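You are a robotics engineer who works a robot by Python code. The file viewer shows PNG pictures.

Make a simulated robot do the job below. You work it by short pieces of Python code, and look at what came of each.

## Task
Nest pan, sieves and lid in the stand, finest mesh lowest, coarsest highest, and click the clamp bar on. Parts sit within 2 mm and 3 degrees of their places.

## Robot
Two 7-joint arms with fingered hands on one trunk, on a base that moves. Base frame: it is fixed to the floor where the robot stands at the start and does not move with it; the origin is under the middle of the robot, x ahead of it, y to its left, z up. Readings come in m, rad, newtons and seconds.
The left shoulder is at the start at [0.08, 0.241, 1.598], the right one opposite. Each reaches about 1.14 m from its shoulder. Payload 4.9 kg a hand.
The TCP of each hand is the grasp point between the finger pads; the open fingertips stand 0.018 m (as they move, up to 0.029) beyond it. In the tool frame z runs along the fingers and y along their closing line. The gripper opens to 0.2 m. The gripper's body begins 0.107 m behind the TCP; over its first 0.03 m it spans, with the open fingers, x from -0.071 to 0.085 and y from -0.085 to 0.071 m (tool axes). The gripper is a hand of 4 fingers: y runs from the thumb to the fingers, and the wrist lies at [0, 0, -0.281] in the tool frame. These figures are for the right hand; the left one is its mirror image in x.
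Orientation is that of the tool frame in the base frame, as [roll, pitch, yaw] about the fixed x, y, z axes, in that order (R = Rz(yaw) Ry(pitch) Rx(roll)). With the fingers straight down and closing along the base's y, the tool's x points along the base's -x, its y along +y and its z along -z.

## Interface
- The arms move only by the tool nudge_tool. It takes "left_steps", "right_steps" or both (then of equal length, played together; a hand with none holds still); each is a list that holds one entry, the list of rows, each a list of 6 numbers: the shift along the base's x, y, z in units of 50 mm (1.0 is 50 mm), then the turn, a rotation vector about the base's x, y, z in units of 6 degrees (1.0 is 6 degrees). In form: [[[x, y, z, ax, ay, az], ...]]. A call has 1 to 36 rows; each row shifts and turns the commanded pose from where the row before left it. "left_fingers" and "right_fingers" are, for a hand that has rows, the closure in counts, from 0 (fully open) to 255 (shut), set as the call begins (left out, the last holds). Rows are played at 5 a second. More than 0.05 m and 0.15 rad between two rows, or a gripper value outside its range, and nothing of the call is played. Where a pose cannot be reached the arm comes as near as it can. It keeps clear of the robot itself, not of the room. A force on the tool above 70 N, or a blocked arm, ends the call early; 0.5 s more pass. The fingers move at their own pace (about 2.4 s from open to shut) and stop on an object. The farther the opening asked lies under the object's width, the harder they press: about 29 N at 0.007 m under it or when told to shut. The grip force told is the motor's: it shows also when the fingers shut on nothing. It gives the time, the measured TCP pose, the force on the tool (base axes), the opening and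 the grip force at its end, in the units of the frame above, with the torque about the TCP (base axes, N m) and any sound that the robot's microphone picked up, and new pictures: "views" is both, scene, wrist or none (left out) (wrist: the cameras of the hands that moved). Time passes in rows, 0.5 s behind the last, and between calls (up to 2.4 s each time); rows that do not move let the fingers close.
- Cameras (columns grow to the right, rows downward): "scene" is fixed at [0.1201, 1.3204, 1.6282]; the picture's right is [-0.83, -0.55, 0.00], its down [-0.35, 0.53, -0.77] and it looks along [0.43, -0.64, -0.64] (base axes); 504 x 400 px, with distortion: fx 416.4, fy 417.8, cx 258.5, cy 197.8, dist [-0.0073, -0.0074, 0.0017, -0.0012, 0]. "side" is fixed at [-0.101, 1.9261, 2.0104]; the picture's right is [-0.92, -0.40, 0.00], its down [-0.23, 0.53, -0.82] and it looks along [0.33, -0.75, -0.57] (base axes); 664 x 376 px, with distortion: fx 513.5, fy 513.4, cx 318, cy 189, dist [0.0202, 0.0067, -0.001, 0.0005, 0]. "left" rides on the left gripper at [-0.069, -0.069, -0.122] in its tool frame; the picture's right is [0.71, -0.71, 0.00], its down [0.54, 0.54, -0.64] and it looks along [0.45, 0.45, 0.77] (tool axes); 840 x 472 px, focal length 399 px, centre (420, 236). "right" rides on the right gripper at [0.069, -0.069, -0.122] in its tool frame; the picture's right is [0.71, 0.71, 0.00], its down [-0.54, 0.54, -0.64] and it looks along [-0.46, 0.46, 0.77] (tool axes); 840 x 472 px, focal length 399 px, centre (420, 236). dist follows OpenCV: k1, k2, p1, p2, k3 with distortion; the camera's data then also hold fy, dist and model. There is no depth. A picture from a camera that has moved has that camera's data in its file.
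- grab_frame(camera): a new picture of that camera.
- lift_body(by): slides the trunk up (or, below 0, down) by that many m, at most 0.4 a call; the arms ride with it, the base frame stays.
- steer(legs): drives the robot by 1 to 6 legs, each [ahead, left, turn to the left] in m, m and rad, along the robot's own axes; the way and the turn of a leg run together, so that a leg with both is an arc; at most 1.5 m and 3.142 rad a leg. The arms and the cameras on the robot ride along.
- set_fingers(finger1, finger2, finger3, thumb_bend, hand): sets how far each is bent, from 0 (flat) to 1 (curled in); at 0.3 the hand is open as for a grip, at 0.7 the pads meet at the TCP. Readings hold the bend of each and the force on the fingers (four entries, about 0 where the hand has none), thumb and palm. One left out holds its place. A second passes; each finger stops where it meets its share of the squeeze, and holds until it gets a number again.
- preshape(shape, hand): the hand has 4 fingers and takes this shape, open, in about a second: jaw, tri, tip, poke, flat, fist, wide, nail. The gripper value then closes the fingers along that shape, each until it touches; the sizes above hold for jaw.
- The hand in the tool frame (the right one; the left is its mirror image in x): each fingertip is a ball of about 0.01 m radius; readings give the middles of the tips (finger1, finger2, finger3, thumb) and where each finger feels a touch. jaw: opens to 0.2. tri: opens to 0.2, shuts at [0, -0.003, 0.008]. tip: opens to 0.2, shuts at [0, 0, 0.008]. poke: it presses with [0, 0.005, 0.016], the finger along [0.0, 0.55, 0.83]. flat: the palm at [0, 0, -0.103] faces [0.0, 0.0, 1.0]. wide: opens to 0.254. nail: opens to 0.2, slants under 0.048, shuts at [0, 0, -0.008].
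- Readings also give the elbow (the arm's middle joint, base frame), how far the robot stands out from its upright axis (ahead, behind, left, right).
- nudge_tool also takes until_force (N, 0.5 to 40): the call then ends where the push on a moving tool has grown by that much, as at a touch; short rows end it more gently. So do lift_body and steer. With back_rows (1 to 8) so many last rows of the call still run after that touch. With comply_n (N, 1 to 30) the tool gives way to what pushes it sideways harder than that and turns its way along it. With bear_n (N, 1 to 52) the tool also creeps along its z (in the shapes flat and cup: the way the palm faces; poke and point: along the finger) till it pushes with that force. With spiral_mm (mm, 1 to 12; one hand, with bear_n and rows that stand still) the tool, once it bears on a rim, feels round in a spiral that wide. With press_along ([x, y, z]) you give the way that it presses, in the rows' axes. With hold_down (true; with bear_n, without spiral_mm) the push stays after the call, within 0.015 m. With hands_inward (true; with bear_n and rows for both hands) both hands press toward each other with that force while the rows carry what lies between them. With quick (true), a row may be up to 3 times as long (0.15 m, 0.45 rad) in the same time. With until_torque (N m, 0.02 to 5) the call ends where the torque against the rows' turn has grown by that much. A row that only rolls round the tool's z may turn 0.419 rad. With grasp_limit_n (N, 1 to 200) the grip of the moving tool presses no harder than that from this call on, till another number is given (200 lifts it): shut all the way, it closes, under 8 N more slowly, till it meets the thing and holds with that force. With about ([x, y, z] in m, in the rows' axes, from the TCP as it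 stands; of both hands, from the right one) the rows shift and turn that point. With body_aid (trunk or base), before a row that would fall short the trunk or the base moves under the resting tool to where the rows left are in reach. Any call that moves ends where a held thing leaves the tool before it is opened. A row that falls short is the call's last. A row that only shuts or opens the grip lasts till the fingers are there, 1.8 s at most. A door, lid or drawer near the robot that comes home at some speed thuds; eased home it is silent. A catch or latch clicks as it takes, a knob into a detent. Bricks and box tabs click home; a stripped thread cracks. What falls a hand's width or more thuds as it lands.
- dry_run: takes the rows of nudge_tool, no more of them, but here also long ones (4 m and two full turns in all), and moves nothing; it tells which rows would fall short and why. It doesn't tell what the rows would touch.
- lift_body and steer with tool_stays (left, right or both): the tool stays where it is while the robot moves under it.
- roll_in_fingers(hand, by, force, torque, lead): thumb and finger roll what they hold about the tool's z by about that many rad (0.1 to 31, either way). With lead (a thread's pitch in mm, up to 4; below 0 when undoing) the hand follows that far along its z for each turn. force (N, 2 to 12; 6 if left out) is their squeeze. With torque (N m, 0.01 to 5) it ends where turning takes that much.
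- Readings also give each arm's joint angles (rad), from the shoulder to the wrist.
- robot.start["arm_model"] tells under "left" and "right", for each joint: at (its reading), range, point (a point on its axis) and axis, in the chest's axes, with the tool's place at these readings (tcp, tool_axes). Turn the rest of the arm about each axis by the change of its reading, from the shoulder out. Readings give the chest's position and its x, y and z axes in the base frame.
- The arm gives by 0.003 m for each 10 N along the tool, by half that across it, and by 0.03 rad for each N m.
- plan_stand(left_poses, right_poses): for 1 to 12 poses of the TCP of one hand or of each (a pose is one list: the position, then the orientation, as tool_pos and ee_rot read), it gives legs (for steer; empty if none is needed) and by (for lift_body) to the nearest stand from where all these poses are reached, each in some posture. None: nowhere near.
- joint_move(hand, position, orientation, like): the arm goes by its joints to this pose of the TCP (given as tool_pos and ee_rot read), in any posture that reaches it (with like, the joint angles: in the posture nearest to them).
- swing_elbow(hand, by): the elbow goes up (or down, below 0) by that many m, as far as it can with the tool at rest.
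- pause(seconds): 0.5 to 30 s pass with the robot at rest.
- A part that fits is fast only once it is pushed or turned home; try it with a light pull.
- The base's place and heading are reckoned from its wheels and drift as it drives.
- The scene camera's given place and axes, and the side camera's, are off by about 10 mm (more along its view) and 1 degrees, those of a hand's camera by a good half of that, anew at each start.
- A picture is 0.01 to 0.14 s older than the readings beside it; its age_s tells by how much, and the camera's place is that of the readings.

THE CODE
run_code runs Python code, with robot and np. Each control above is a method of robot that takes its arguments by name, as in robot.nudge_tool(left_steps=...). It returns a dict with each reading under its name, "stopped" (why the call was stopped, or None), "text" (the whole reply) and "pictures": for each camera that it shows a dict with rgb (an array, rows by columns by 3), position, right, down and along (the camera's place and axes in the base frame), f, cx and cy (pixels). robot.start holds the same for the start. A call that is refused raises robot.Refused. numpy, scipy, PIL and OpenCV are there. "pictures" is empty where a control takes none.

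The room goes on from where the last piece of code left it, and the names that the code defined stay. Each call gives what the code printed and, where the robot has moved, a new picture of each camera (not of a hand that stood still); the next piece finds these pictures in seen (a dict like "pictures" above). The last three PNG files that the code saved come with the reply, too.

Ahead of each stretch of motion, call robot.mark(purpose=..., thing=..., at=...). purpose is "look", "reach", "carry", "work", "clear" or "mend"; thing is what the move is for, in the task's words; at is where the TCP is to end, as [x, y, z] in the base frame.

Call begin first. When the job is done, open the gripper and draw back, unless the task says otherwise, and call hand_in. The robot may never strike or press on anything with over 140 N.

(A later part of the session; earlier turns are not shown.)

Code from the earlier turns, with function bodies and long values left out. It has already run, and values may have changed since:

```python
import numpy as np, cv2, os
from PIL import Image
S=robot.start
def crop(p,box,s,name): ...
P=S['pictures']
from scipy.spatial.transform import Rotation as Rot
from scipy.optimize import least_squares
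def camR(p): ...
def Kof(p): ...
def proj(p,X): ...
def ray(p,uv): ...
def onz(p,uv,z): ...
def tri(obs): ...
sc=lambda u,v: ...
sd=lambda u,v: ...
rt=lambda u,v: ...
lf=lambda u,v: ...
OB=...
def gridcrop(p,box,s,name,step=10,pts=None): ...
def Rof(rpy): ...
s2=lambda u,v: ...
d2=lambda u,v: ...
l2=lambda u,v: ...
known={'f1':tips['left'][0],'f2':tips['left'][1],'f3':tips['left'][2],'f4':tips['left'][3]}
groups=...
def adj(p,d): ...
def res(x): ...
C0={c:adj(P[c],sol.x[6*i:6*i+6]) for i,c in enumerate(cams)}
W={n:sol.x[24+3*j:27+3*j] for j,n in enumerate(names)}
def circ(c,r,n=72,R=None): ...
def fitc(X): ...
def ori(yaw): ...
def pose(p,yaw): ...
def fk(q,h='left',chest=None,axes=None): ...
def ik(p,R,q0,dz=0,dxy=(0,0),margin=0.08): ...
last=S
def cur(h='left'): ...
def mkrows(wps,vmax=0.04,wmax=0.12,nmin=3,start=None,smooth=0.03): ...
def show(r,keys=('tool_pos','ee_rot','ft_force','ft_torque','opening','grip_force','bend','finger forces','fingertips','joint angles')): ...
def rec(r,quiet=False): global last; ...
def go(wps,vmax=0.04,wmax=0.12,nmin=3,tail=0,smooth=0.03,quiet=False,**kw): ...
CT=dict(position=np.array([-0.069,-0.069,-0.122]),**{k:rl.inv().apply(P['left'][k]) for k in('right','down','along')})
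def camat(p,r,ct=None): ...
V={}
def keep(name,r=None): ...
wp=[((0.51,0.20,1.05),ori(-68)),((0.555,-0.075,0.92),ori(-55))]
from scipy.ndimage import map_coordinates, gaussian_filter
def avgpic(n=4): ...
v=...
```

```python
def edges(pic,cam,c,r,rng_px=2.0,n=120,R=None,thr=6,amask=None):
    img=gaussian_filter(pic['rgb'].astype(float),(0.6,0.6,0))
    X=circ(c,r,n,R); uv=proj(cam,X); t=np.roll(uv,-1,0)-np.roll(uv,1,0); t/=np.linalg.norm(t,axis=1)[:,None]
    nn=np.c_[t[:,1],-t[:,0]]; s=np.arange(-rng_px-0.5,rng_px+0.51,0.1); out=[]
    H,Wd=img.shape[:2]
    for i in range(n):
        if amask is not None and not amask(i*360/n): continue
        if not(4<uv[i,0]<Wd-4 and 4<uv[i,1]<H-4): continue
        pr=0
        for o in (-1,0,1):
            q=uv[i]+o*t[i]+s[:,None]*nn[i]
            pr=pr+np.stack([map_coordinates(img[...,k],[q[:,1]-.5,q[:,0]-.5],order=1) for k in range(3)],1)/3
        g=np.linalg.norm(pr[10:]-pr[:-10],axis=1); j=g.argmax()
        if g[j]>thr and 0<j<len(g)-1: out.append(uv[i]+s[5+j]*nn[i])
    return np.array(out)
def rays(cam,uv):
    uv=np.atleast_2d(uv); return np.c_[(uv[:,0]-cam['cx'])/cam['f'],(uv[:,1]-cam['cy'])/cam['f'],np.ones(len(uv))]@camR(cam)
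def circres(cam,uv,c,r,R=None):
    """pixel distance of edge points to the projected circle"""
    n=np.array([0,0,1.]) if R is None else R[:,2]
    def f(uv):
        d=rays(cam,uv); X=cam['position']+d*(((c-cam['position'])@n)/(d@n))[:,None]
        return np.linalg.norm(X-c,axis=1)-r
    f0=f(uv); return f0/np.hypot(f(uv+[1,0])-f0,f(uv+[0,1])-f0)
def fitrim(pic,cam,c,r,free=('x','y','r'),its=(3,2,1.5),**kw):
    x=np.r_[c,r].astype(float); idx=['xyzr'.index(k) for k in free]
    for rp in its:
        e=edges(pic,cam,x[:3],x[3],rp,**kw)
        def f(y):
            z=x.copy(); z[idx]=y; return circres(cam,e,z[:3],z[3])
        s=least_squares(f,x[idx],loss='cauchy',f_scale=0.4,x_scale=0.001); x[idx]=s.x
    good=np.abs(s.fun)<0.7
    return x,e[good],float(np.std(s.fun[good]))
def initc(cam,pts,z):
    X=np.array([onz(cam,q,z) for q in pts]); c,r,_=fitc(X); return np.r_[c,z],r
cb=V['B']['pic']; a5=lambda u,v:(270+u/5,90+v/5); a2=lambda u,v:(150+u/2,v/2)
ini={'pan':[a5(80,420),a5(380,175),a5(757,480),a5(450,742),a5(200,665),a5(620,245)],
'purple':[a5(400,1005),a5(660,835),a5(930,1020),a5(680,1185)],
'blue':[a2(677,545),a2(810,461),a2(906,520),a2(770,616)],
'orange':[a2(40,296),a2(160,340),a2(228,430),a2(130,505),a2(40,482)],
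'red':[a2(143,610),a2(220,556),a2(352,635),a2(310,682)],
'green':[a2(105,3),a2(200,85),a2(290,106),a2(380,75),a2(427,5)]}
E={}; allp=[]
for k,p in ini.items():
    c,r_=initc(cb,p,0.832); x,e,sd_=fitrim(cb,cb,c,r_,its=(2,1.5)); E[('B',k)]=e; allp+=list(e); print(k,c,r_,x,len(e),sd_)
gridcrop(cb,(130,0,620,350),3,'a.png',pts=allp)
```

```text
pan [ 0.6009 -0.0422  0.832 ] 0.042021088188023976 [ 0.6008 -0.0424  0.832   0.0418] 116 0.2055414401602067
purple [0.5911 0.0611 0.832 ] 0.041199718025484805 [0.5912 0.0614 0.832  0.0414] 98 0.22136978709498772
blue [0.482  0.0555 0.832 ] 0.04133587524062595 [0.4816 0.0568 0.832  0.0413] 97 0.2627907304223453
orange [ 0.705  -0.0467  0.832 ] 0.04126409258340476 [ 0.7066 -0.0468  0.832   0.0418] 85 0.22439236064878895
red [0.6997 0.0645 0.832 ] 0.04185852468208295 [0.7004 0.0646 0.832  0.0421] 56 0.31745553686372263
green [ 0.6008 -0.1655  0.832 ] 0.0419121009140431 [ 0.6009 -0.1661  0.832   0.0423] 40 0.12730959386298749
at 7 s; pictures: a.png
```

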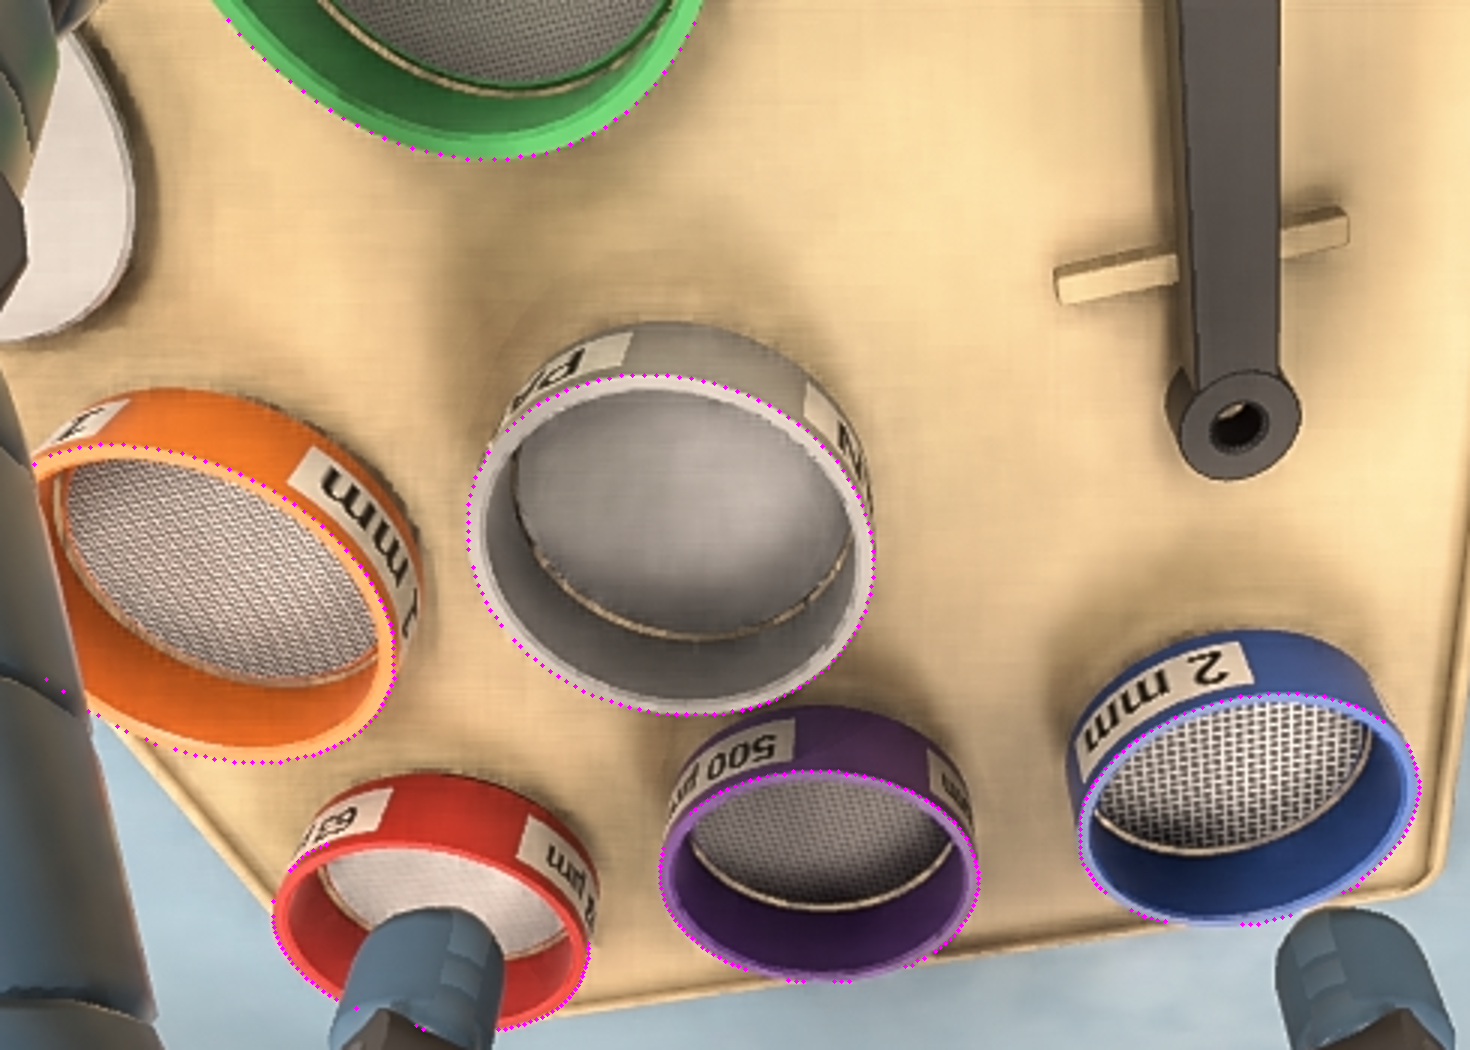

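```python
cA=lambda u,v:('A',(310+u/5,195+v/5)); bA=lambda u,v:('A',(300+u/5,35+v/5)); aB=lambda u,v:('B',(150+u/2,v/2))
O={k:[(('0' if c=='left' else c),uv) for c,uv in o] for k,o in OB.items()}
def addo(k,*o): O.setdefault(k,[]).extend(o)
addo('post_near_top',cA(702,805)); addo('post_far_top',cA(138,245)); addo('post_near_sh',cA(694,670),('0',(440+677/6,327/6))); addo('post_far_sh',cA(168,107))
addo('sign1',cA(627,500)); addo('sign2b',cA(860,636),('0',l2(230,440)[1])); addo('screw',cA(972,577),('0',l2(343,490)[1]))
addo('r1',cA(708,268)); addo('r2',cA(805,472)); addo('r3',cA(1245,355)); addo('r4',cA(1188,128)); addo('vb',cA(1066,862))
addo('base_ff',bA(563,90),aB(688,843)); addo('base_nf',bA(953,742)); addo('base_nb',bA(520,953)); addo('base_fb',bA(68,410),aB(516,866))
addo('sign_far',('A',(190,2.5)),aB(406,751)); addo('eye_near',aB(787,284)); addo('post_far_base',bA(348,322),aB(604,872)); addo('post_near_base',bA(695,815))
ca=V['A']['pic']
c,r_=initc(ca,[bA(*q)[1] for q in [(540,424),(545,763),(727,590),(347,580),(660,470),(420,465)]],0.810)
x,e,sd_=fitrim(ca,ca,c,r_,its=(1.2,1.0),thr=3); print(c,r_,x,len(e),sd_)
E[('A','ring')]=e
gridcrop(ca,(340,90,480,210),8,'a.png',pts=e)
groups['base']=['post_near_base','post_far_base','base_nf','base_ff','base_nb','base_fb']
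groups['table']=['tab_back','tab_front','sign1','sign_far','sign2b']
groups['pt']=['post_near_top','post_far_top']; groups['ps']=['post_near_sh','post_far_sh']
vert=[('post_near_top','post_near_base'),('post_near_sh','post_near_base'),('post_far_top','post_far_base'),('post_far_sh','post_far_base')]
W.update(post_far_top=np.array([.595,.355,1.009]),post_near_sh=np.array([.582,.483,.99]),post_far_sh=np.array([.595,.355,.99]),sign2b=np.array([.62,.74,.795]),screw=np.array([.585,.72,.8]),base_fb=np.array([.65,.345,.806]),red=np.array([.7,.064,.832]))
O['red']=[sc(395,250)]
RAD={k:'R' for k in ('pan','red','green','purple','orange','blue')}; RAD['ring']='Rring'
groups['rim']=['green','blue','purple','pan','orange','red']
def viewpose(v):
    # mean of the two pose readings (tool reading and the camera's own)
    p=v['pic']; Rc=camR(p).T@camR(CT); rc=Rot.from_matrix(Rc)
    r=Rot.concatenate([rc,v['rot']]).mean(weights=[.6,.4])
    return 0.5*(p['position']-r.apply(CT['position'])+v['pos']),r
HE=np.zeros(6)
def hcam(v,he=None,d=np.zeros(6)):
    p,r=v['vp'] if 'vp' in v else viewpose(v)
    return camat(p+d[:3],Rot.from_rotvec(d[3:])*r,adj(CT,HE if he is None else he))
RV={'R':0.0415,'Rring':0.039}
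def bundle(verbose=True):
    global HE,C0
    names=list(O); vs=[k for k in V if any(c==k for o in O.values() for c,_ in o) or any(a==k for a,_ in E)]
    for k in vs: V[k]['vp']=viewpose(V[k])
    fx=['scene','side','right']; rn=list(RV)
    i1=18;i2=24;i3=i2+6*len(vs);i4=i3+len(rn)
    def cs(x):
        C={c:adj(P[c],x[6*i:6*i+6]) for i,c in enumerate(fx)}
        for i,k in enumerate(vs): C[k]=hcam(V[k],x[i1:i2],x[i2+6*i:i2+6*i+6])
        return C
    def res(x):
        C=cs(x); X=dict(zip(names,x[i4:].reshape(-1,3))); rv=dict(zip(rn,x[i3:i4])); r=[]
        for i in range(4):
            s=1 if i<2 else .55
            r+=[x[6*i:6*i+3]/(0.008*s),x[6*i+3:6*i+6]/(0.012*s)]
        r+=[(x[i2:i3].reshape(-1,6)/[.0005,.0005,.0005,.0012,.0012,.0012]).ravel()]
        for n in names:
            for c,uv in O[n]: r.append((proj(C[c],X[n])[0]-uv)/(0.6 if c in('scene','side') else 0.8))
            if n in known: r.append((X[n]-known[n])/0.003)
        for (k,n),e in E.items():
            e=e[::max(1,len(e)//30)]; r.append(circres(C[k],e,X[n],rv[RAD[n]])/0.5)
        for g,l in groups.items():
            z=np.array([X[n][2] for n in l]); r.append((z-z.mean())/(0.0002 if g in('rim','pt','ps') else 0.001))
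        for a,b in vert: r.append((X[a]-X[b])[:2]/0.0004)
        r.append(((X['post_near_top']+X['post_far_top'])/2-X['ring'])[:2]/0.0003)
        r.append([(X['ring'][2]-X['post_far_base'][2]-0.004)/0.002])
        return np.concatenate(r)
    x0=np.r_[np.zeros(18),HE,np.zeros(6*len(vs)),[RV[k] for k in rn],np.concatenate([W[n] for n in names])]
    s=least_squares(res,x0,loss='soft_l1',x_scale=0.001,max_nfev=40)
    x=s.x; HE=x[i1:i2]; C0=cs(x); RV.update(zip(rn,x[i3:i4])); W.update(zip(names,x[i4:].reshape(-1,3)))
    cov=np.sqrt(np.diag(np.linalg.pinv(s.jac.T@s.jac)))
    print('cost',s.cost,'HE',HE,'+-',cov[i1:i2],RV); print(dict(zip(vs,x[i2:i3].reshape(-1,6))))
    if verbose:
        for j,n in enumerate(names): print(n,W[n],cov[i4+3*j:i4+3*j+3],[(c,np.round(proj(C0[c],W[n])[0]-uv,1).tolist()) for c,uv in O[n]])
bundle()
```

```text
[0.5817 0.4262 0.81  ] 0.038949330421617544 [0.5816 0.426  0.81   0.0392] 116 0.2578616522043285
cost 69.26377407495653 HE [-0.0008  0.0092  0.0029  0.0001  0.0099 -0.0041] +- [0.0013 0.0011 0.0023 0.0018 0.0017 0.0022] {'R': np.float64(0.040846752291287994), 'Rring': np.float64(0.03829016269694693)}
{'A': array([ 0.    , -0.0003,  0.0001, -0.0003, -0.0006, -0.0002]), 'B': array([-0.    ,  0.0001,  0.    , -0.0005,  0.0003,  0.0003]), '0': array([-0.0001,  0.    , -0.0002,  0.0001,  0.0013,  0.0001])}
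tab_back [ 0.9017 -0.265   0.7979] [0.0028 0.0029 0.0026] [('scene', [-0.4, -0.5]), ('side', [-0.0, -0.3]), ('right', [0.2, -0.3])]
tab_front [ 0.4117 -0.3069  0.7975] [0.0021 0.0027 0.0027] [('side', [-0.1, -1.8]), ('right', [0.1, 0.0])]
tray_fb [ 0.7747 -0.2194  0.8059] [0.0023 0.0025 0.0029] [('scene', [0.0, -0.1]), ('side', [0.4, 0.5]), ('right', [-0.1, 0.2])]
tray_ff [ 0.4437 -0.2359  0.806 ] [0.0019 0.0024 0.0029] [('scene', [-0.5, -0.1]), ('side', [-0.1, 0.1]), ('right', [0.1, -0.2])]
tray_nf [0.4248 0.124  0.8059] [0.0022 0.004  0.0031] [('scene', [-0.1, 0.0]), ('side', [0.1, -0.1])]
tray_nb [0.7573 0.1441 0.8059] [0.0029 0.0043 0.0031] [('scene', [0.1, -0.1]), ('side', [-0.1, 0.1])]
knob [ 0.7218 -0.1373  0.8333] [0.002  0.0024 0.0029] [('scene', [0.1, 0.2]), ('side', [0.0, -0.0]), ('right', [-0.1, 0.1])]
eye_far [ 0.4963 -0.1726  0.8246] [0.0017 0.0024 0.0028] [('scene', [-0.0, 0.1]), ('side', [-0.2, -0.2]), ('right', [0.1, -0.1])]
eye_near [ 0.4897 -0.0445  0.8246] [0.0012 0.0015 0.0027] [('scene', [0.1, 0.1]), ('side', [0.2, -0.1]), ('B', [-0.1, 0.0])]
green [ 0.6058 -0.1597  0.834 ] [0.0013 0.0013 0.0024] [('scene', [0.1, -0.5]), ('side', [0.2, -0.2]), ('right', [-0.4, 0.3])]
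post_near_top [0.5811 0.4902 1.013 ] [0.001  0.0009 0.0023] [('scene', [0.1, -0.1]), ('side', [-0.1, -0.8]), ('0', [-0.3, -0.6]), ('A', [0.9, 0.3])]
post_near_base [0.5812 0.4901 0.8131] [0.001  0.0009 0.0026] [('scene', [0.1, 0.7]), ('side', [0.0, 0.6]), ('A', [0.2, -0.3])]
post_far_base [0.5925 0.3619 0.8129] [0.0011 0.0011 0.0025] [('scene', [0.1, -0.1]), ('side', [0.0, 0.4]), ('A', [0.3, 1.2]), ('B', [0.2, -2.4])]
ring [0.5869 0.4262 0.8174] [0.001  0.0009 0.0025] [('scene', [0.1, -0.7]), ('side', [-0.1, -0.5])]
base_nf [0.5254 0.4984 0.8117] [0.0013 0.0011 0.0024] [('scene', [-0.3, -0.1]), ('side', [0.1, -0.1]), ('0', [0.2, 1.0]), ('A', [-1.4, -0.2])]
base_ff [0.5377 0.3431 0.8111] [0.0011 0.0012 0.0024] [('scene', [-0.1, -0.3]), ('side', [-0.5, -0.5]), ('A', [0.4, -0.2]), ('B', [-0.2, 0.4])]
base_nb [0.6358 0.5095 0.8109] [0.0014 0.0015 0.0026] [('scene', [0.3, -0.3]), ('side', [0.0, -0.4]), ('A', [0.1, 0.4])]
blue [0.4882 0.0589 0.8339] [0.001  0.0014 0.0024] [('scene', [-0.1, 0.2]), ('side', [-0.0, 0.2])]
purple [0.5958 0.0633 0.8339] [0.0011 0.0015 0.0024] [('scene', [0.1, 0.5]), ('side', [0.1, 0.5])]
pan [ 0.6053 -0.0391  0.8339] [0.0012 0.0013 0.0024] [('scene', [-0.1, 0.3]), ('side', [-0.1, 0.1])]
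orange [ 0.7084 -0.0434  0.8339] [0.0015 0.0013 0.0024] [('scene', [0.3, 0.3]), ('side', [0.4, 0.1])]
vb [0.5833 0.7626 0.8767] [0.0013 0.0015 0.0024] [('scene', [-0.0, 0.4]), ('side', [-0.1, 0.0]), ('0', [0.5, -0.3]), ('A', [-0.2, 1.8])]
vy [0.5816 0.8077 0.8769] [0.0014 0.0016 0.0024] [('scene', [-0.2, 0.0]), ('side', [-0.2, -0.0]), ('0', [0.2, -0.0])]
vg [0.5802 0.8524 0.8766] [0.0015 0.0018 0.0025] [('scene', [-0.1, -0.1]), ('0', [0.0, 0.1])]
sign1 [0.661  0.6497 0.7985] [0.0013 0.0013 0.0026] [('scene', [0.8, 0.5]), ('side', [-0.0, 0.4]), ('0', [-0.2, -0.1]), ('A', [-0.2, -0.0])]
r1 [0.5988 0.5608 0.8185] [0.0012 0.0012 0.0024] [('scene', [-0.7, 0.0]), ('side', [-0.6, 0.2]), ('0', [0.6, 0.4]), ('A', [-0.7, -0.1])]
r2 [0.6042 0.6401 0.8183] [0.0012 0.0013 0.0025] [('scene', [0.1, -0.6]), ('side', [-0.2, 0.2]), ('0', [-0.2, 0.0]), ('A', [0.3, -0.3])]
r3 [0.49   0.6505 0.8181] [0.0013 0.0012 0.0024] [('scene', [0.2, 0.0]), ('side', [-0.0, -0.1]), ('0', [0.1, 0.6]), ('A', [-0.7, 0.0])]
r4 [0.4837 0.5706 0.8186] [0.0013 0.0012 0.0025] [('scene', [0.1, 0.4]), ('side', [0.0, -0.4]), ('0', [-0.0, 0.7]), ('A', [-1.1, -0.4])]
sign_top [0.8188 0.6522 1.0576] [0.0107 0.0117 0.0097] [('scene', [-0.0, -0.2]), ('side', [0.0, 0.3])]
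sign2_top [0.7732 0.7474 1.0628] [0.0091 0.0093 0.0086] [('scene', [-0.0, -0.0]), ('side', [0.0, 0.0])]
sign_far [0.6868 0.2277 0.7978] [0.0014 0.0014 0.0024] [('scene', [-0.4, 0.7]), ('side', [-0.3, 0.6]), ('A', [-0.6, -0.1]), ('B', [1.0, 0.3])]
f1 [0.707  0.5561 1.051 ] [0.0026 0.0027 0.0024] [('scene', [0.1, 0.2]), ('side', [0.2, -0.2])]
f2 [0.595  0.6664 1.0502] [0.0023 0.0028 0.0024] [('scene', [0.0, -0.1]), ('side', [0.3, -0.0])]
f3 [0.4808 0.5541 1.0504] [0.002  0.0026 0.0023] [('scene', [-0.4, -0.0]), ('side', [0.2, -0.1])]
f4 [0.5937 0.4445 1.0519] [0.002  0.0026 0.0022] [('scene', [0.0, -0.3]), ('side', [0.2, 0.6])]
post_far_top [0.5925 0.362  1.013 ] [0.0011 0.0011 0.0023] [('A', [-0.1, -0.1])]
post_near_sh [0.5812 0.4901 0.989 ] [0.001  0.0009 0.0023] [('A', [0.3, -0.1]), ('0', [-0.2, -0.1])]
post_far_sh [0.5924 0.3618 0.989 ] [0.0011 0.0011 0.0023] [('A', [-0.1, 0.2])]
sign2b [0.6241 0.7403 0.7979] [0.0014 0.0018 0.0026] [('A', [0.4, 0.2]), ('0', [-0.0, -0.3])]
screw [0.5845 0.7291 0.7976] [0.0014 0.0024 0.0036] [('A', [0.2, 0.1]), ('0', [-0.0, -0.2])]
base_fb [0.6488 0.3515 0.8119] [0.0013 0.0014 0.0024] [('A', [0.1, -0.1]), ('B', [-0.2, 0.0])]
red [0.7021 0.0659 0.8344] [0.0015 0.0016 0.0024] [('scene', [0.7, -0.3])]
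at 7 s; pictures: a.png
```

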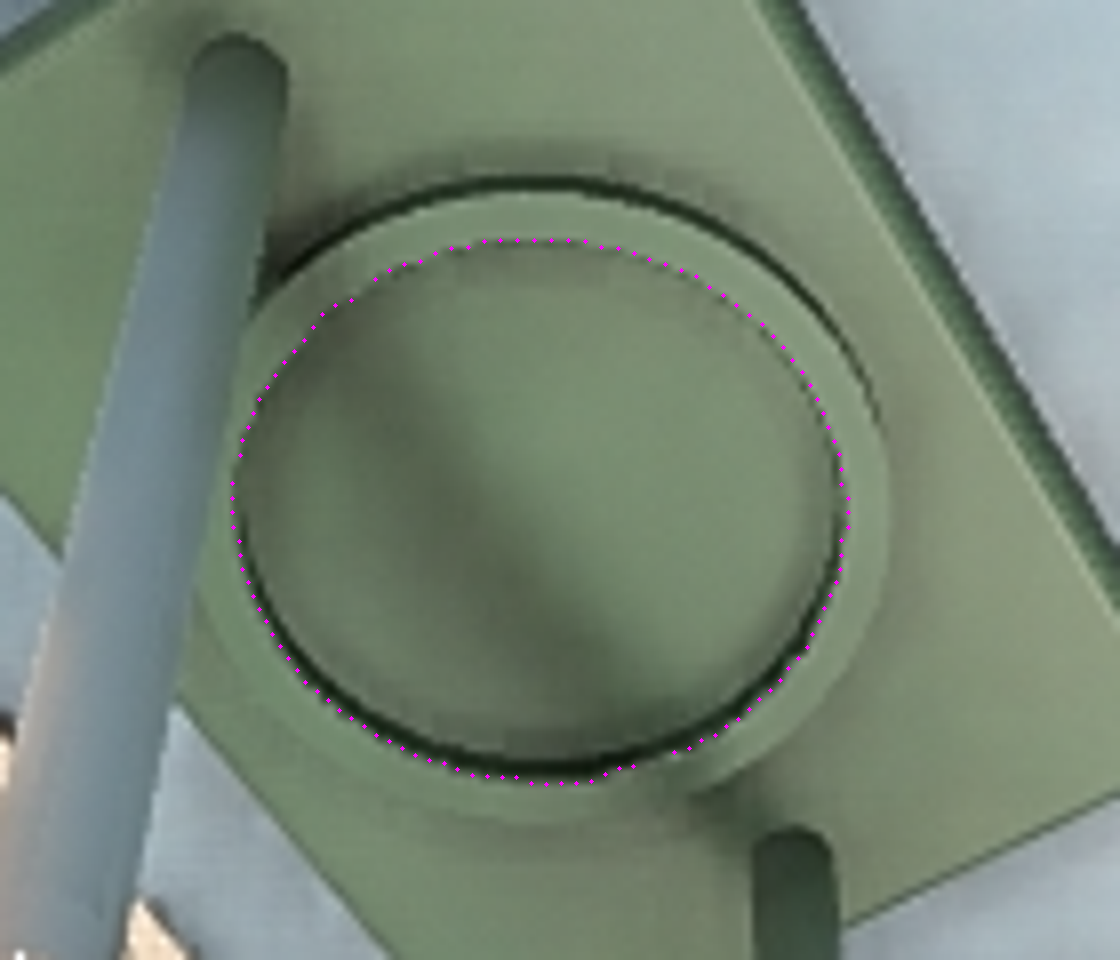

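```python
def multi(p,boxes,s,name):
    ims=[np.array(Image.fromarray(p['rgb']).crop(b).resize(((b[2]-b[0])*s,(b[3]-b[1])*s),Image.BICUBIC)) for b in boxes]
    im=np.hstack(ims).astype(float); im=255*(im/255)**0.7
    Image.fromarray(im.astype(np.uint8)).save(name)
multi(cb,[(200,292,310,472),(545,292,655,472)],6,'a.png')
multi(ca,[(0,0,160,130),(680,0,840,130)],4,'b.png')
```

```text
at 7 s; pictures: a.png, b.png
```

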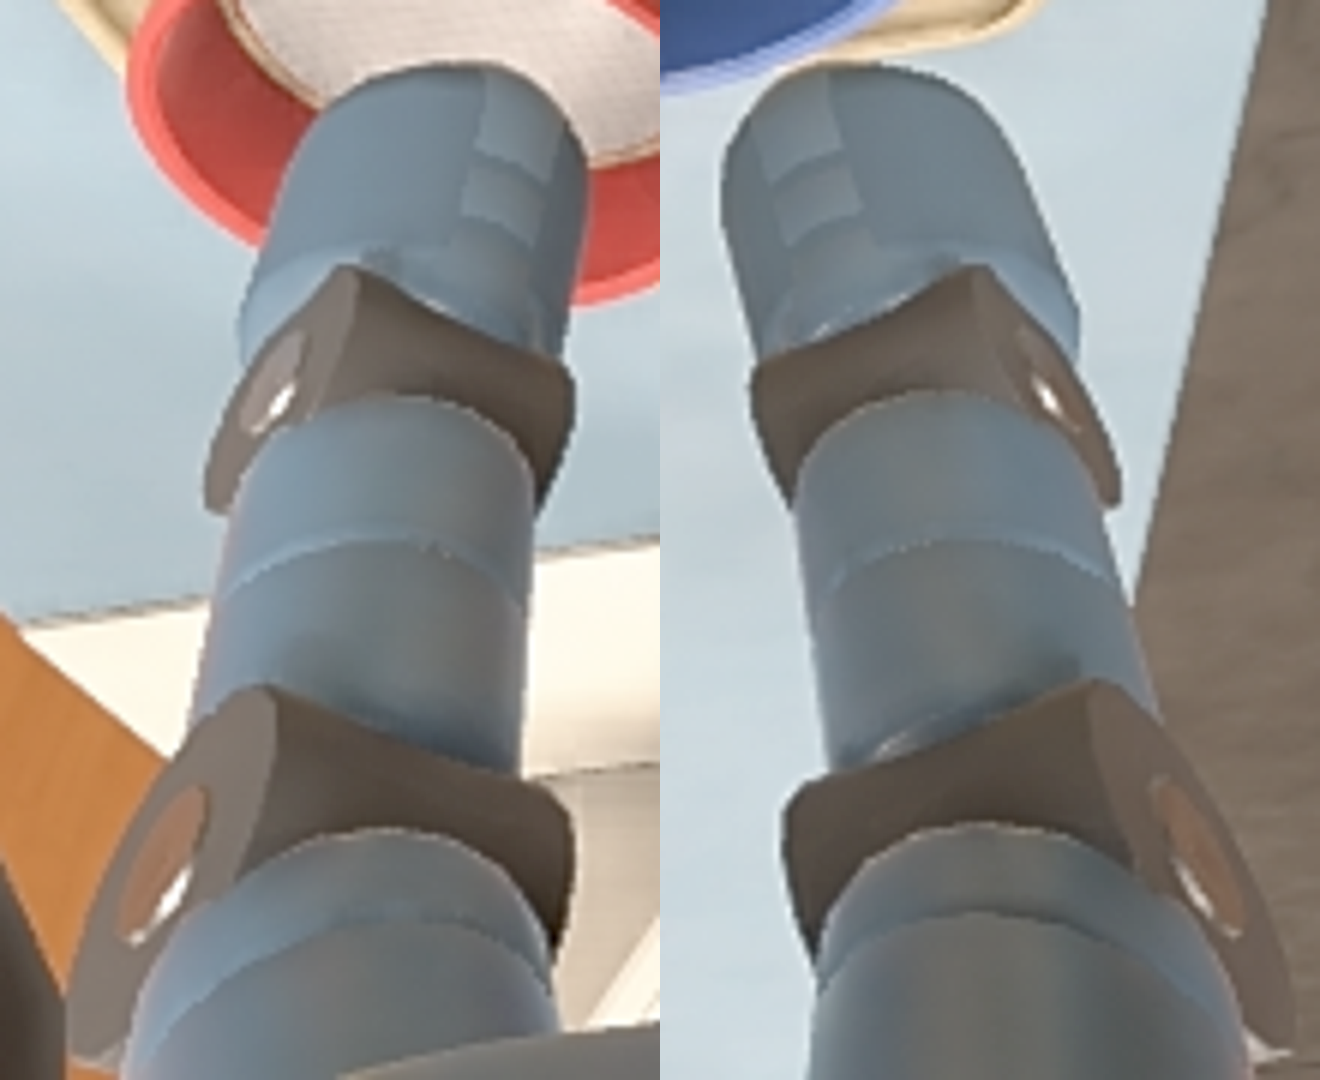

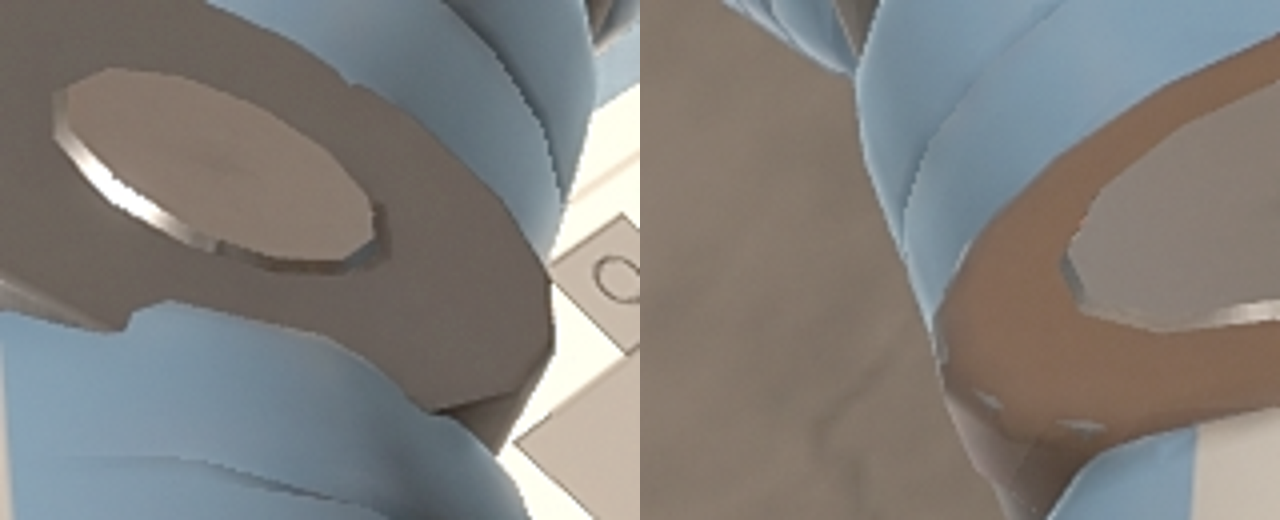

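```python
f2=lambda x,y:(200+x/6,292+y/6); f3=lambda x,y:(545+(x-660)/6,292+y/6)
FF=[dict(f2=f2(270,382),f3=f3(1055,381)),dict(f2=f2(161,862),f3=f3(1198,856),f1=(57,42),th=(829,50)),dict(f2=f2(350,264),f3=f3(977,264)),dict(f2=f2(260,684),f3=f3(1103,679))]
def fpt(k,w,r,z): return {'f2':(-w,r,z),'f3':(r,-w,z),'f1':(-r,-w,z),'th':(-w,-r,z)}[k]
def fres(he,y):
    c=camat(np.zeros(3),Rot.identity(),adj(CT,he)); r=[]
    for F,(w,rr,z) in zip(FF,y.reshape(-1,3)):
        for k,uv in F.items(): r.append((proj(c,np.array(fpt(k,w,rr,z)))[0]-uv)/{'f1':3,'th':10}.get(k,0.7))
        r.append([(w-0.013)/0.002])
    return np.concatenate(r)
y0=np.array([[.012,.11,-.02],[.013,.1,-.06],[.012,.1,-.01],[.013,.09,-.05]]).ravel()
s=least_squares(lambda x:np.r_[fres(x[:6],x[6:]),x[:3]/.0045,x[3:6]/.007],np.r_[np.zeros(6),y0],x_scale=.001)
print(s.x[:6],s.x[6:].reshape(-1,3),s.fun.round(1))
s2_=least_squares(lambda y:fres(HE,y),y0,x_scale=.001); print(s2_.x.reshape(-1,3),s2_.fun.round(1))
```

```text
[-0.0035  0.0032 -0.      0.001   0.0029 -0.0016] [[ 0.0121  0.1144 -0.0102]
 [ 0.0121  0.1014 -0.0522]
 [ 0.0125  0.1052 -0.0037]
 [ 0.0143  0.0893 -0.0453]] [ 0.5  0.2  0.5 -0.3 -0.5 -0.2 -0.1 -0.2  0.2  0.3  0.1  0.6 -0.7 -0.5  0.2  0.3  0.3 -0.3 -0.2 -0.5 -0.1 -0.6  0.1  0.7 -0.8  0.7 -0.   0.1  0.4 -0.2]
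[[ 0.0047  0.1279 -0.0031]
 [ 0.0107  0.0959 -0.0543]
 [ 0.0051  0.1182  0.0037]
 [ 0.0046  0.1087 -0.0363]] [ 2.9  0.7  3.5 -1.1 -4.2  7.1  0.9  6.2 -0.8  1.  -1.4  3.2 -1.  -1.1  2.7  0.6  3.2 -1.  -3.9  2.4  0.5  2.9 -0.9 -4.2]
at 7 s; pictures: none, as the robot has not moved
```

```python
FY=s.x[6:].copy()
def bundle(verbose=True):
    global HE,C0,FY
    names=list(O); vs=[k for k in V if any(c==k for o in O.values() for c,_ in o) or any(a==k for a,_ in E)]
    for k in vs: V[k]['vp']=viewpose(V[k])
    fx=['scene','side','right']; rn=list(RV)
    i1=18;i2=24;i3=i2+6*len(vs);i4=i3+len(rn);i5=i4+3*len(names)
    def cs(x):
        C={c:adj(P[c],x[6*i:6*i+6]) for i,c in enumerate(fx)}
        for i,k in enumerate(vs): C[k]=hcam(V[k],x[i1:i2],x[i2+6*i:i2+6*i+6])
        return C
    def res(x):
        C=cs(x); X=dict(zip(names,x[i4:i5].reshape(-1,3))); rv=dict(zip(rn,x[i3:i4])); r=[fres(x[i1:i2],x[i5:])]
        for i in range(4):
            s=1 if i<2 else .55
            r+=[x[6*i:6*i+3]/(0.008*s),x[6*i+3:6*i+6]/(0.012*s)]
        r+=[(x[i2:i3].reshape(-1,6)/[.0005,.0005,.0005,.0012,.0012,.0012]).ravel()]
        for n in names:
            for c,uv in O[n]: r.append((proj(C[c],X[n])[0]-uv)/(0.6 if c in('scene','side') else 0.8))
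            if n in known: r.append((X[n]-known[n])/0.003)
        for (k,n),e in E.items():
            e=e[::max(1,len(e)//20)]; r.append(circres(C[k],e,X[n],rv[RAD[n]])/0.5)
        for g,l in groups.items():
            z=np.array([X[n][2] for n in l]); r.append((z-z.mean())/(0.0002 if g in('rim','pt','ps') else 0.001))
        for a,b in vert: r.append((X[a]-X[b])[:2]/0.0004)
        r.append(((X['post_near_top']+X['post_far_top'])/2-X['ring'])[:2]/0.0003)
        r.append([(X['ring'][2]-X['post_far_base'][2]-0.004)/0.002])
        return np.concatenate(r)
    x0=np.r_[np.zeros(18),HE,np.zeros(6*len(vs)),[RV[k] for k in rn],np.concatenate([W[n] for n in names]),FY]
    s=least_squares(res,x0,loss='soft_l1',x_scale=0.001,max_nfev=40)
    x=s.x; HE=x[i1:i2]; C0=cs(x); RV.update(zip(rn,x[i3:i4])); W.update(zip(names,x[i4:i5].reshape(-1,3))); FY=x[i5:]
    cov=np.sqrt(np.diag(np.linalg.pinv(s.jac.T@s.jac)))
    print('cost',s.cost,'HE',HE,'+-',cov[i1:i2],RV); print(dict(zip(vs,x[i2:i3].reshape(-1,6)))); print(FY.reshape(-1,3))
    for j,n in enumerate(names):
        if verbose is True or n in verbose: print(n,W[n],cov[i4+3*j:i4+3*j+3],[(c,np.round(proj(C0[c],W[n])[0]-uv,1).tolist()) for c,uv in O[n]])
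KEY=['pan','red','green','purple','orange','blue','knob','eye_near','eye_far','ring','post_near_top','post_far_top','post_near_sh','post_far_base','sign1']
bundle(KEY)
```

```text
cost 60.448130428214554 HE [ 0.0009  0.0082  0.0032 -0.0016  0.009  -0.0047] +- [0.0008 0.0008 0.0023 0.0016 0.0017 0.0018] {'R': np.float64(0.04073530169206575), 'Rring': np.float64(0.03813093307130392)}
{'A': array([ 0.    , -0.0009, -0.    , -0.0004, -0.0001, -0.0004]), 'B': array([ 0.0001,  0.0001,  0.0001, -0.0001,  0.0005,  0.    ]), '0': array([-0.0002,  0.0003, -0.0001,  0.0001,  0.0012, -0.0001])}
[[ 0.012   0.1032 -0.018 ]
 [ 0.0113  0.0939 -0.055 ]
 [ 0.0124  0.0947 -0.0121]
 [ 0.0137  0.0816 -0.0492]]
knob [ 0.7202 -0.1364  0.8338] [0.0016 0.0023 0.0029] [('scene', [0.1, 0.2]), ('side', [0.0, -0.0]), ('right', [-0.1, 0.1])]
eye_far [ 0.4949 -0.1719  0.8252] [0.0014 0.0024 0.0028] [('scene', [-0.0, 0.1]), ('side', [-0.2, -0.2]), ('right', [0.0, -0.1])]
eye_near [ 0.4886 -0.044   0.8252] [0.0008 0.0014 0.0027] [('scene', [0.1, 0.1]), ('side', [0.2, -0.1]), ('B', [-0.0, 0.0])]
green [ 0.6043 -0.1587  0.8344] [0.0007 0.0012 0.0024] [('scene', [0.1, -0.5]), ('side', [0.2, -0.2]), ('right', [-0.3, 0.3])]
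post_near_top [0.5797 0.4898 1.0132] [0.0006 0.0009 0.0023] [('scene', [0.3, -0.1]), ('side', [0.0, -0.8]), ('0', [-0.4, -0.4]), ('A', [0.5, 0.3])]
post_far_base [0.591  0.3622 0.8137] [0.0006 0.0011 0.0025] [('scene', [0.1, -0.1]), ('side', [0.0, 0.3]), ('A', [0.5, 1.2]), ('B', [0.2, -2.1])]
ring [0.5854 0.4262 0.8184] [0.0005 0.001  0.0025] [('scene', [0.1, -0.8]), ('side', [-0.1, -0.6])]
blue [0.4869 0.059  0.8344] [0.0006 0.0014 0.0024] [('scene', [-0.1, 0.1]), ('side', [0.0, 0.2])]
purple [0.5943 0.0636 0.8344] [0.0006 0.0015 0.0024] [('scene', [0.1, 0.5]), ('side', [0.2, 0.5])]
pan [ 0.6038 -0.0385  0.8344] [0.0006 0.0012 0.0024] [('scene', [-0.0, 0.4]), ('side', [-0.0, 0.1])]
orange [ 0.7067 -0.0427  0.8344] [0.001  0.0012 0.0024] [('scene', [0.4, 0.3]), ('side', [0.5, 0.1])]
sign1 [0.6596 0.6494 0.7989] [0.001  0.0013 0.0026] [('scene', [0.8, 0.5]), ('side', [-0.0, 0.4]), ('0', [-0.2, -0.1]), ('A', [-0.2, -0.0])]
post_far_top [0.591  0.3624 1.0132] [0.0006 0.0011 0.0023] [('A', [-0.2, -0.1])]
post_near_sh [0.5798 0.4897 0.9892] [0.0006 0.0009 0.0023] [('A', [-0.0, -0.2]), ('0', [-0.2, 0.0])]
red [0.7008 0.067  0.8346] [0.001  0.0015 0.0024] [('scene', [0.6, -0.2])]
at 7 s; pictures: none, as the robot has not moved
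```

```python
r=rec(robot.set_fingers(finger1=0.6,finger3=0.6,thumb_bend=0.8,hand='left'))
v=keep('B2')
gridcrop(robot.grab_frame(camera='scene')['pictures']['scene'],(320,30,430,170),8,'a.png')
```

```text
stopped: None t 8.4
  tool_pos [0.5533, -0.0751, 0.9191]
  ee_rot [3.141, -0.002, 2.178]
  ft_force [0.1, 0.2, 0.4]
  ft_torque [0.02, 0.02, 0.02]
  opening 0.0465
  grip_force 0.0
  bend [0.5, 0.3, 0.5, 0.65]
  finger forces [0.1, 0.0, 0.1, 0.1, 0.0, 0.0]
  fingertips [[-0.0564, 0.0003, 0.0146], [0.0001, 0.1102, 0.0082], [0.0576, -0.0004, 0.0136], [0.0, -0.0227, 0.0086]]
  joint angles [-1.468, 0.935, 1.806, 1.482, -0.935, -1.326, 0.433]
at 8 s; pictures: scene, left, side, a.png
```

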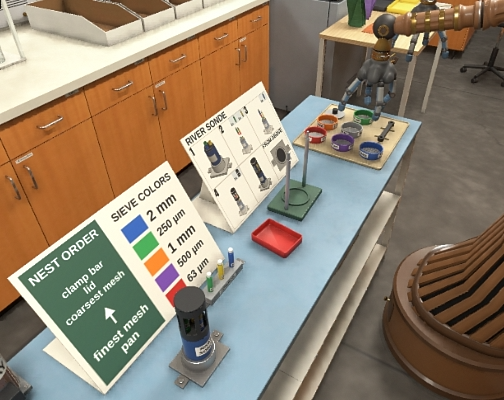

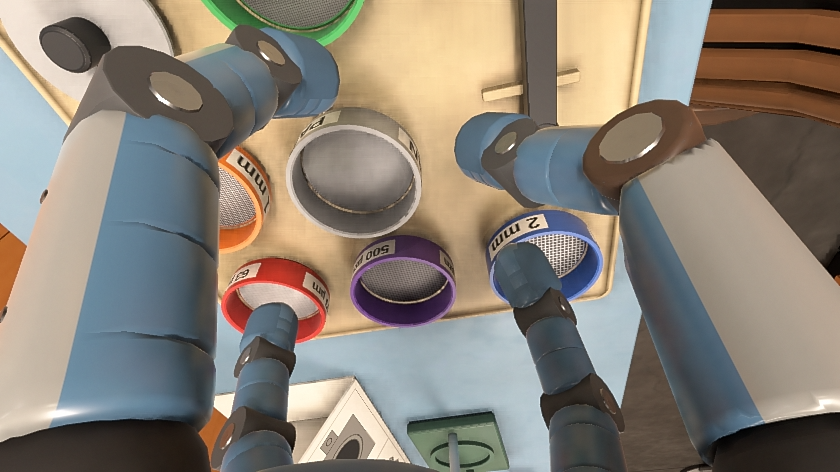

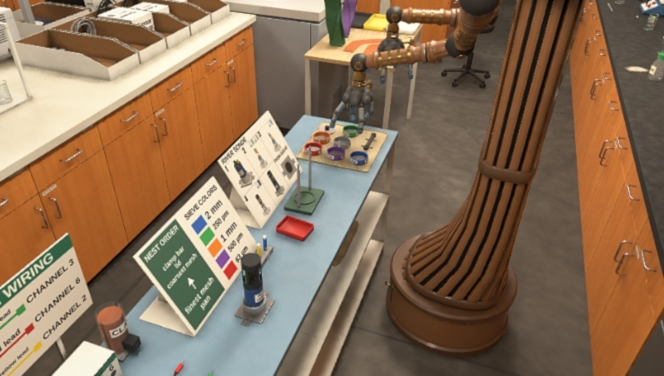

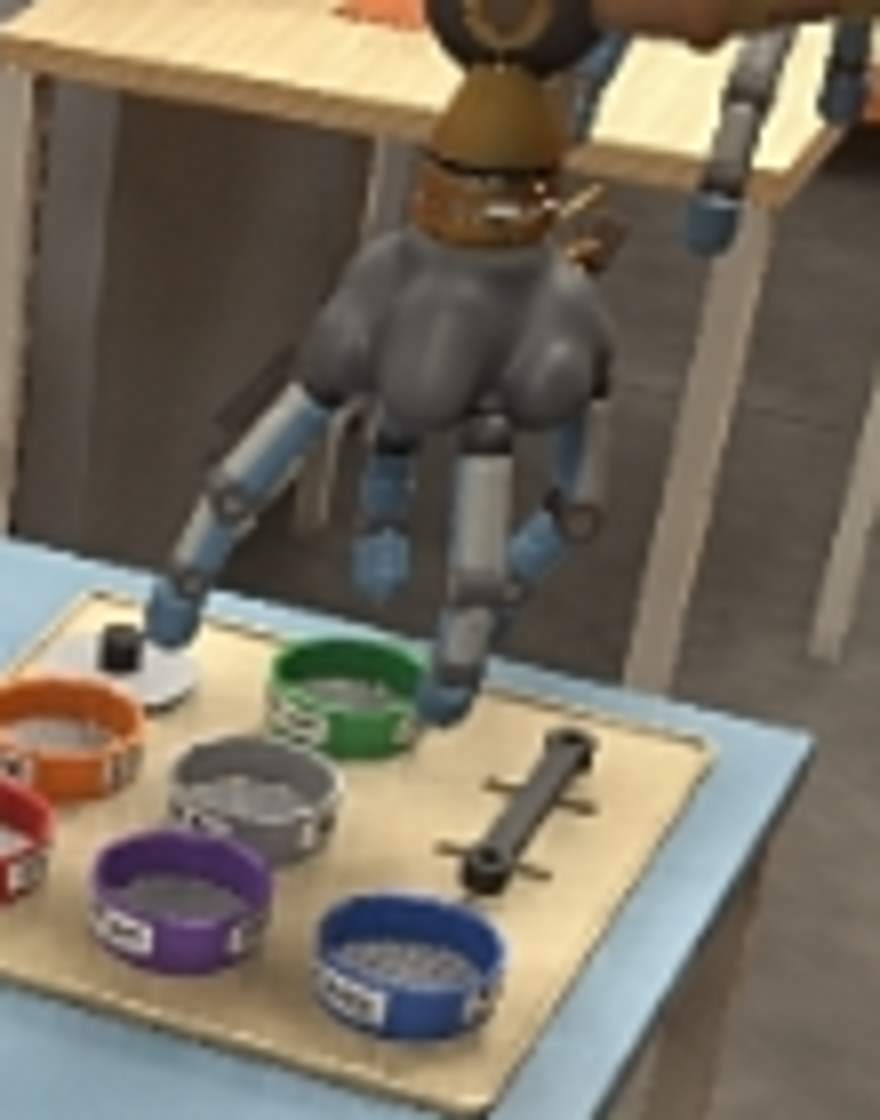

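```python
c=camat(np.zeros(3),Rot.identity(),adj(CT,HE)); print(proj(c,np.array(last['left_fingertips'])))
r=rec(robot.pause(seconds=0.5))
print(proj(c,np.array(last['left_fingertips'])))
v=keep('B2')
gridcrop(v['pic'],(100,0,740,400),2,'b.png',pts=proj(c,np.array(last['left_fingertips'])))
gridcrop(robot.grab_frame(camera='scene')['pictures']['scene'],(320,30,430,170),8,'a.png')
```

```text
[[313.7433  95.9853]
 [276.1887 326.2448]
 [516.0769 266.9517]
 [475.2986 166.5938]]
stopped: None t 8.9
  tool_pos [0.5533, -0.0752, 0.9191]
  ee_rot [3.141, -0.002, 2.178]
  ft_force [0.4, 0.5, -0.4]
  ft_torque [0.02, 0.02, -0.03]
  opening 0.0239
  grip_force 0.0
  bend [0.59, 0.3, 0.59, 0.77]
  finger forces [0.0, 0.0, 0.1, 0.0, 0.0, 0.0]
  fingertips [[-0.0357, 0.0002, 0.0082], [0.0001, 0.1102, 0.0082], [0.0359, -0.0001, 0.0097], [0.0005, 0.008, -0.0054]]
  joint angles [-1.468, 0.935, 1.806, 1.482, -0.935, -1.326, 0.433]
[[359.3178 144.3379]
 [276.1887 326.2448]
 [487.6389 248.5322]
 [416.8355 237.3732]]
at 9 s; pictures: scene, left, side, b.png, a.png
```

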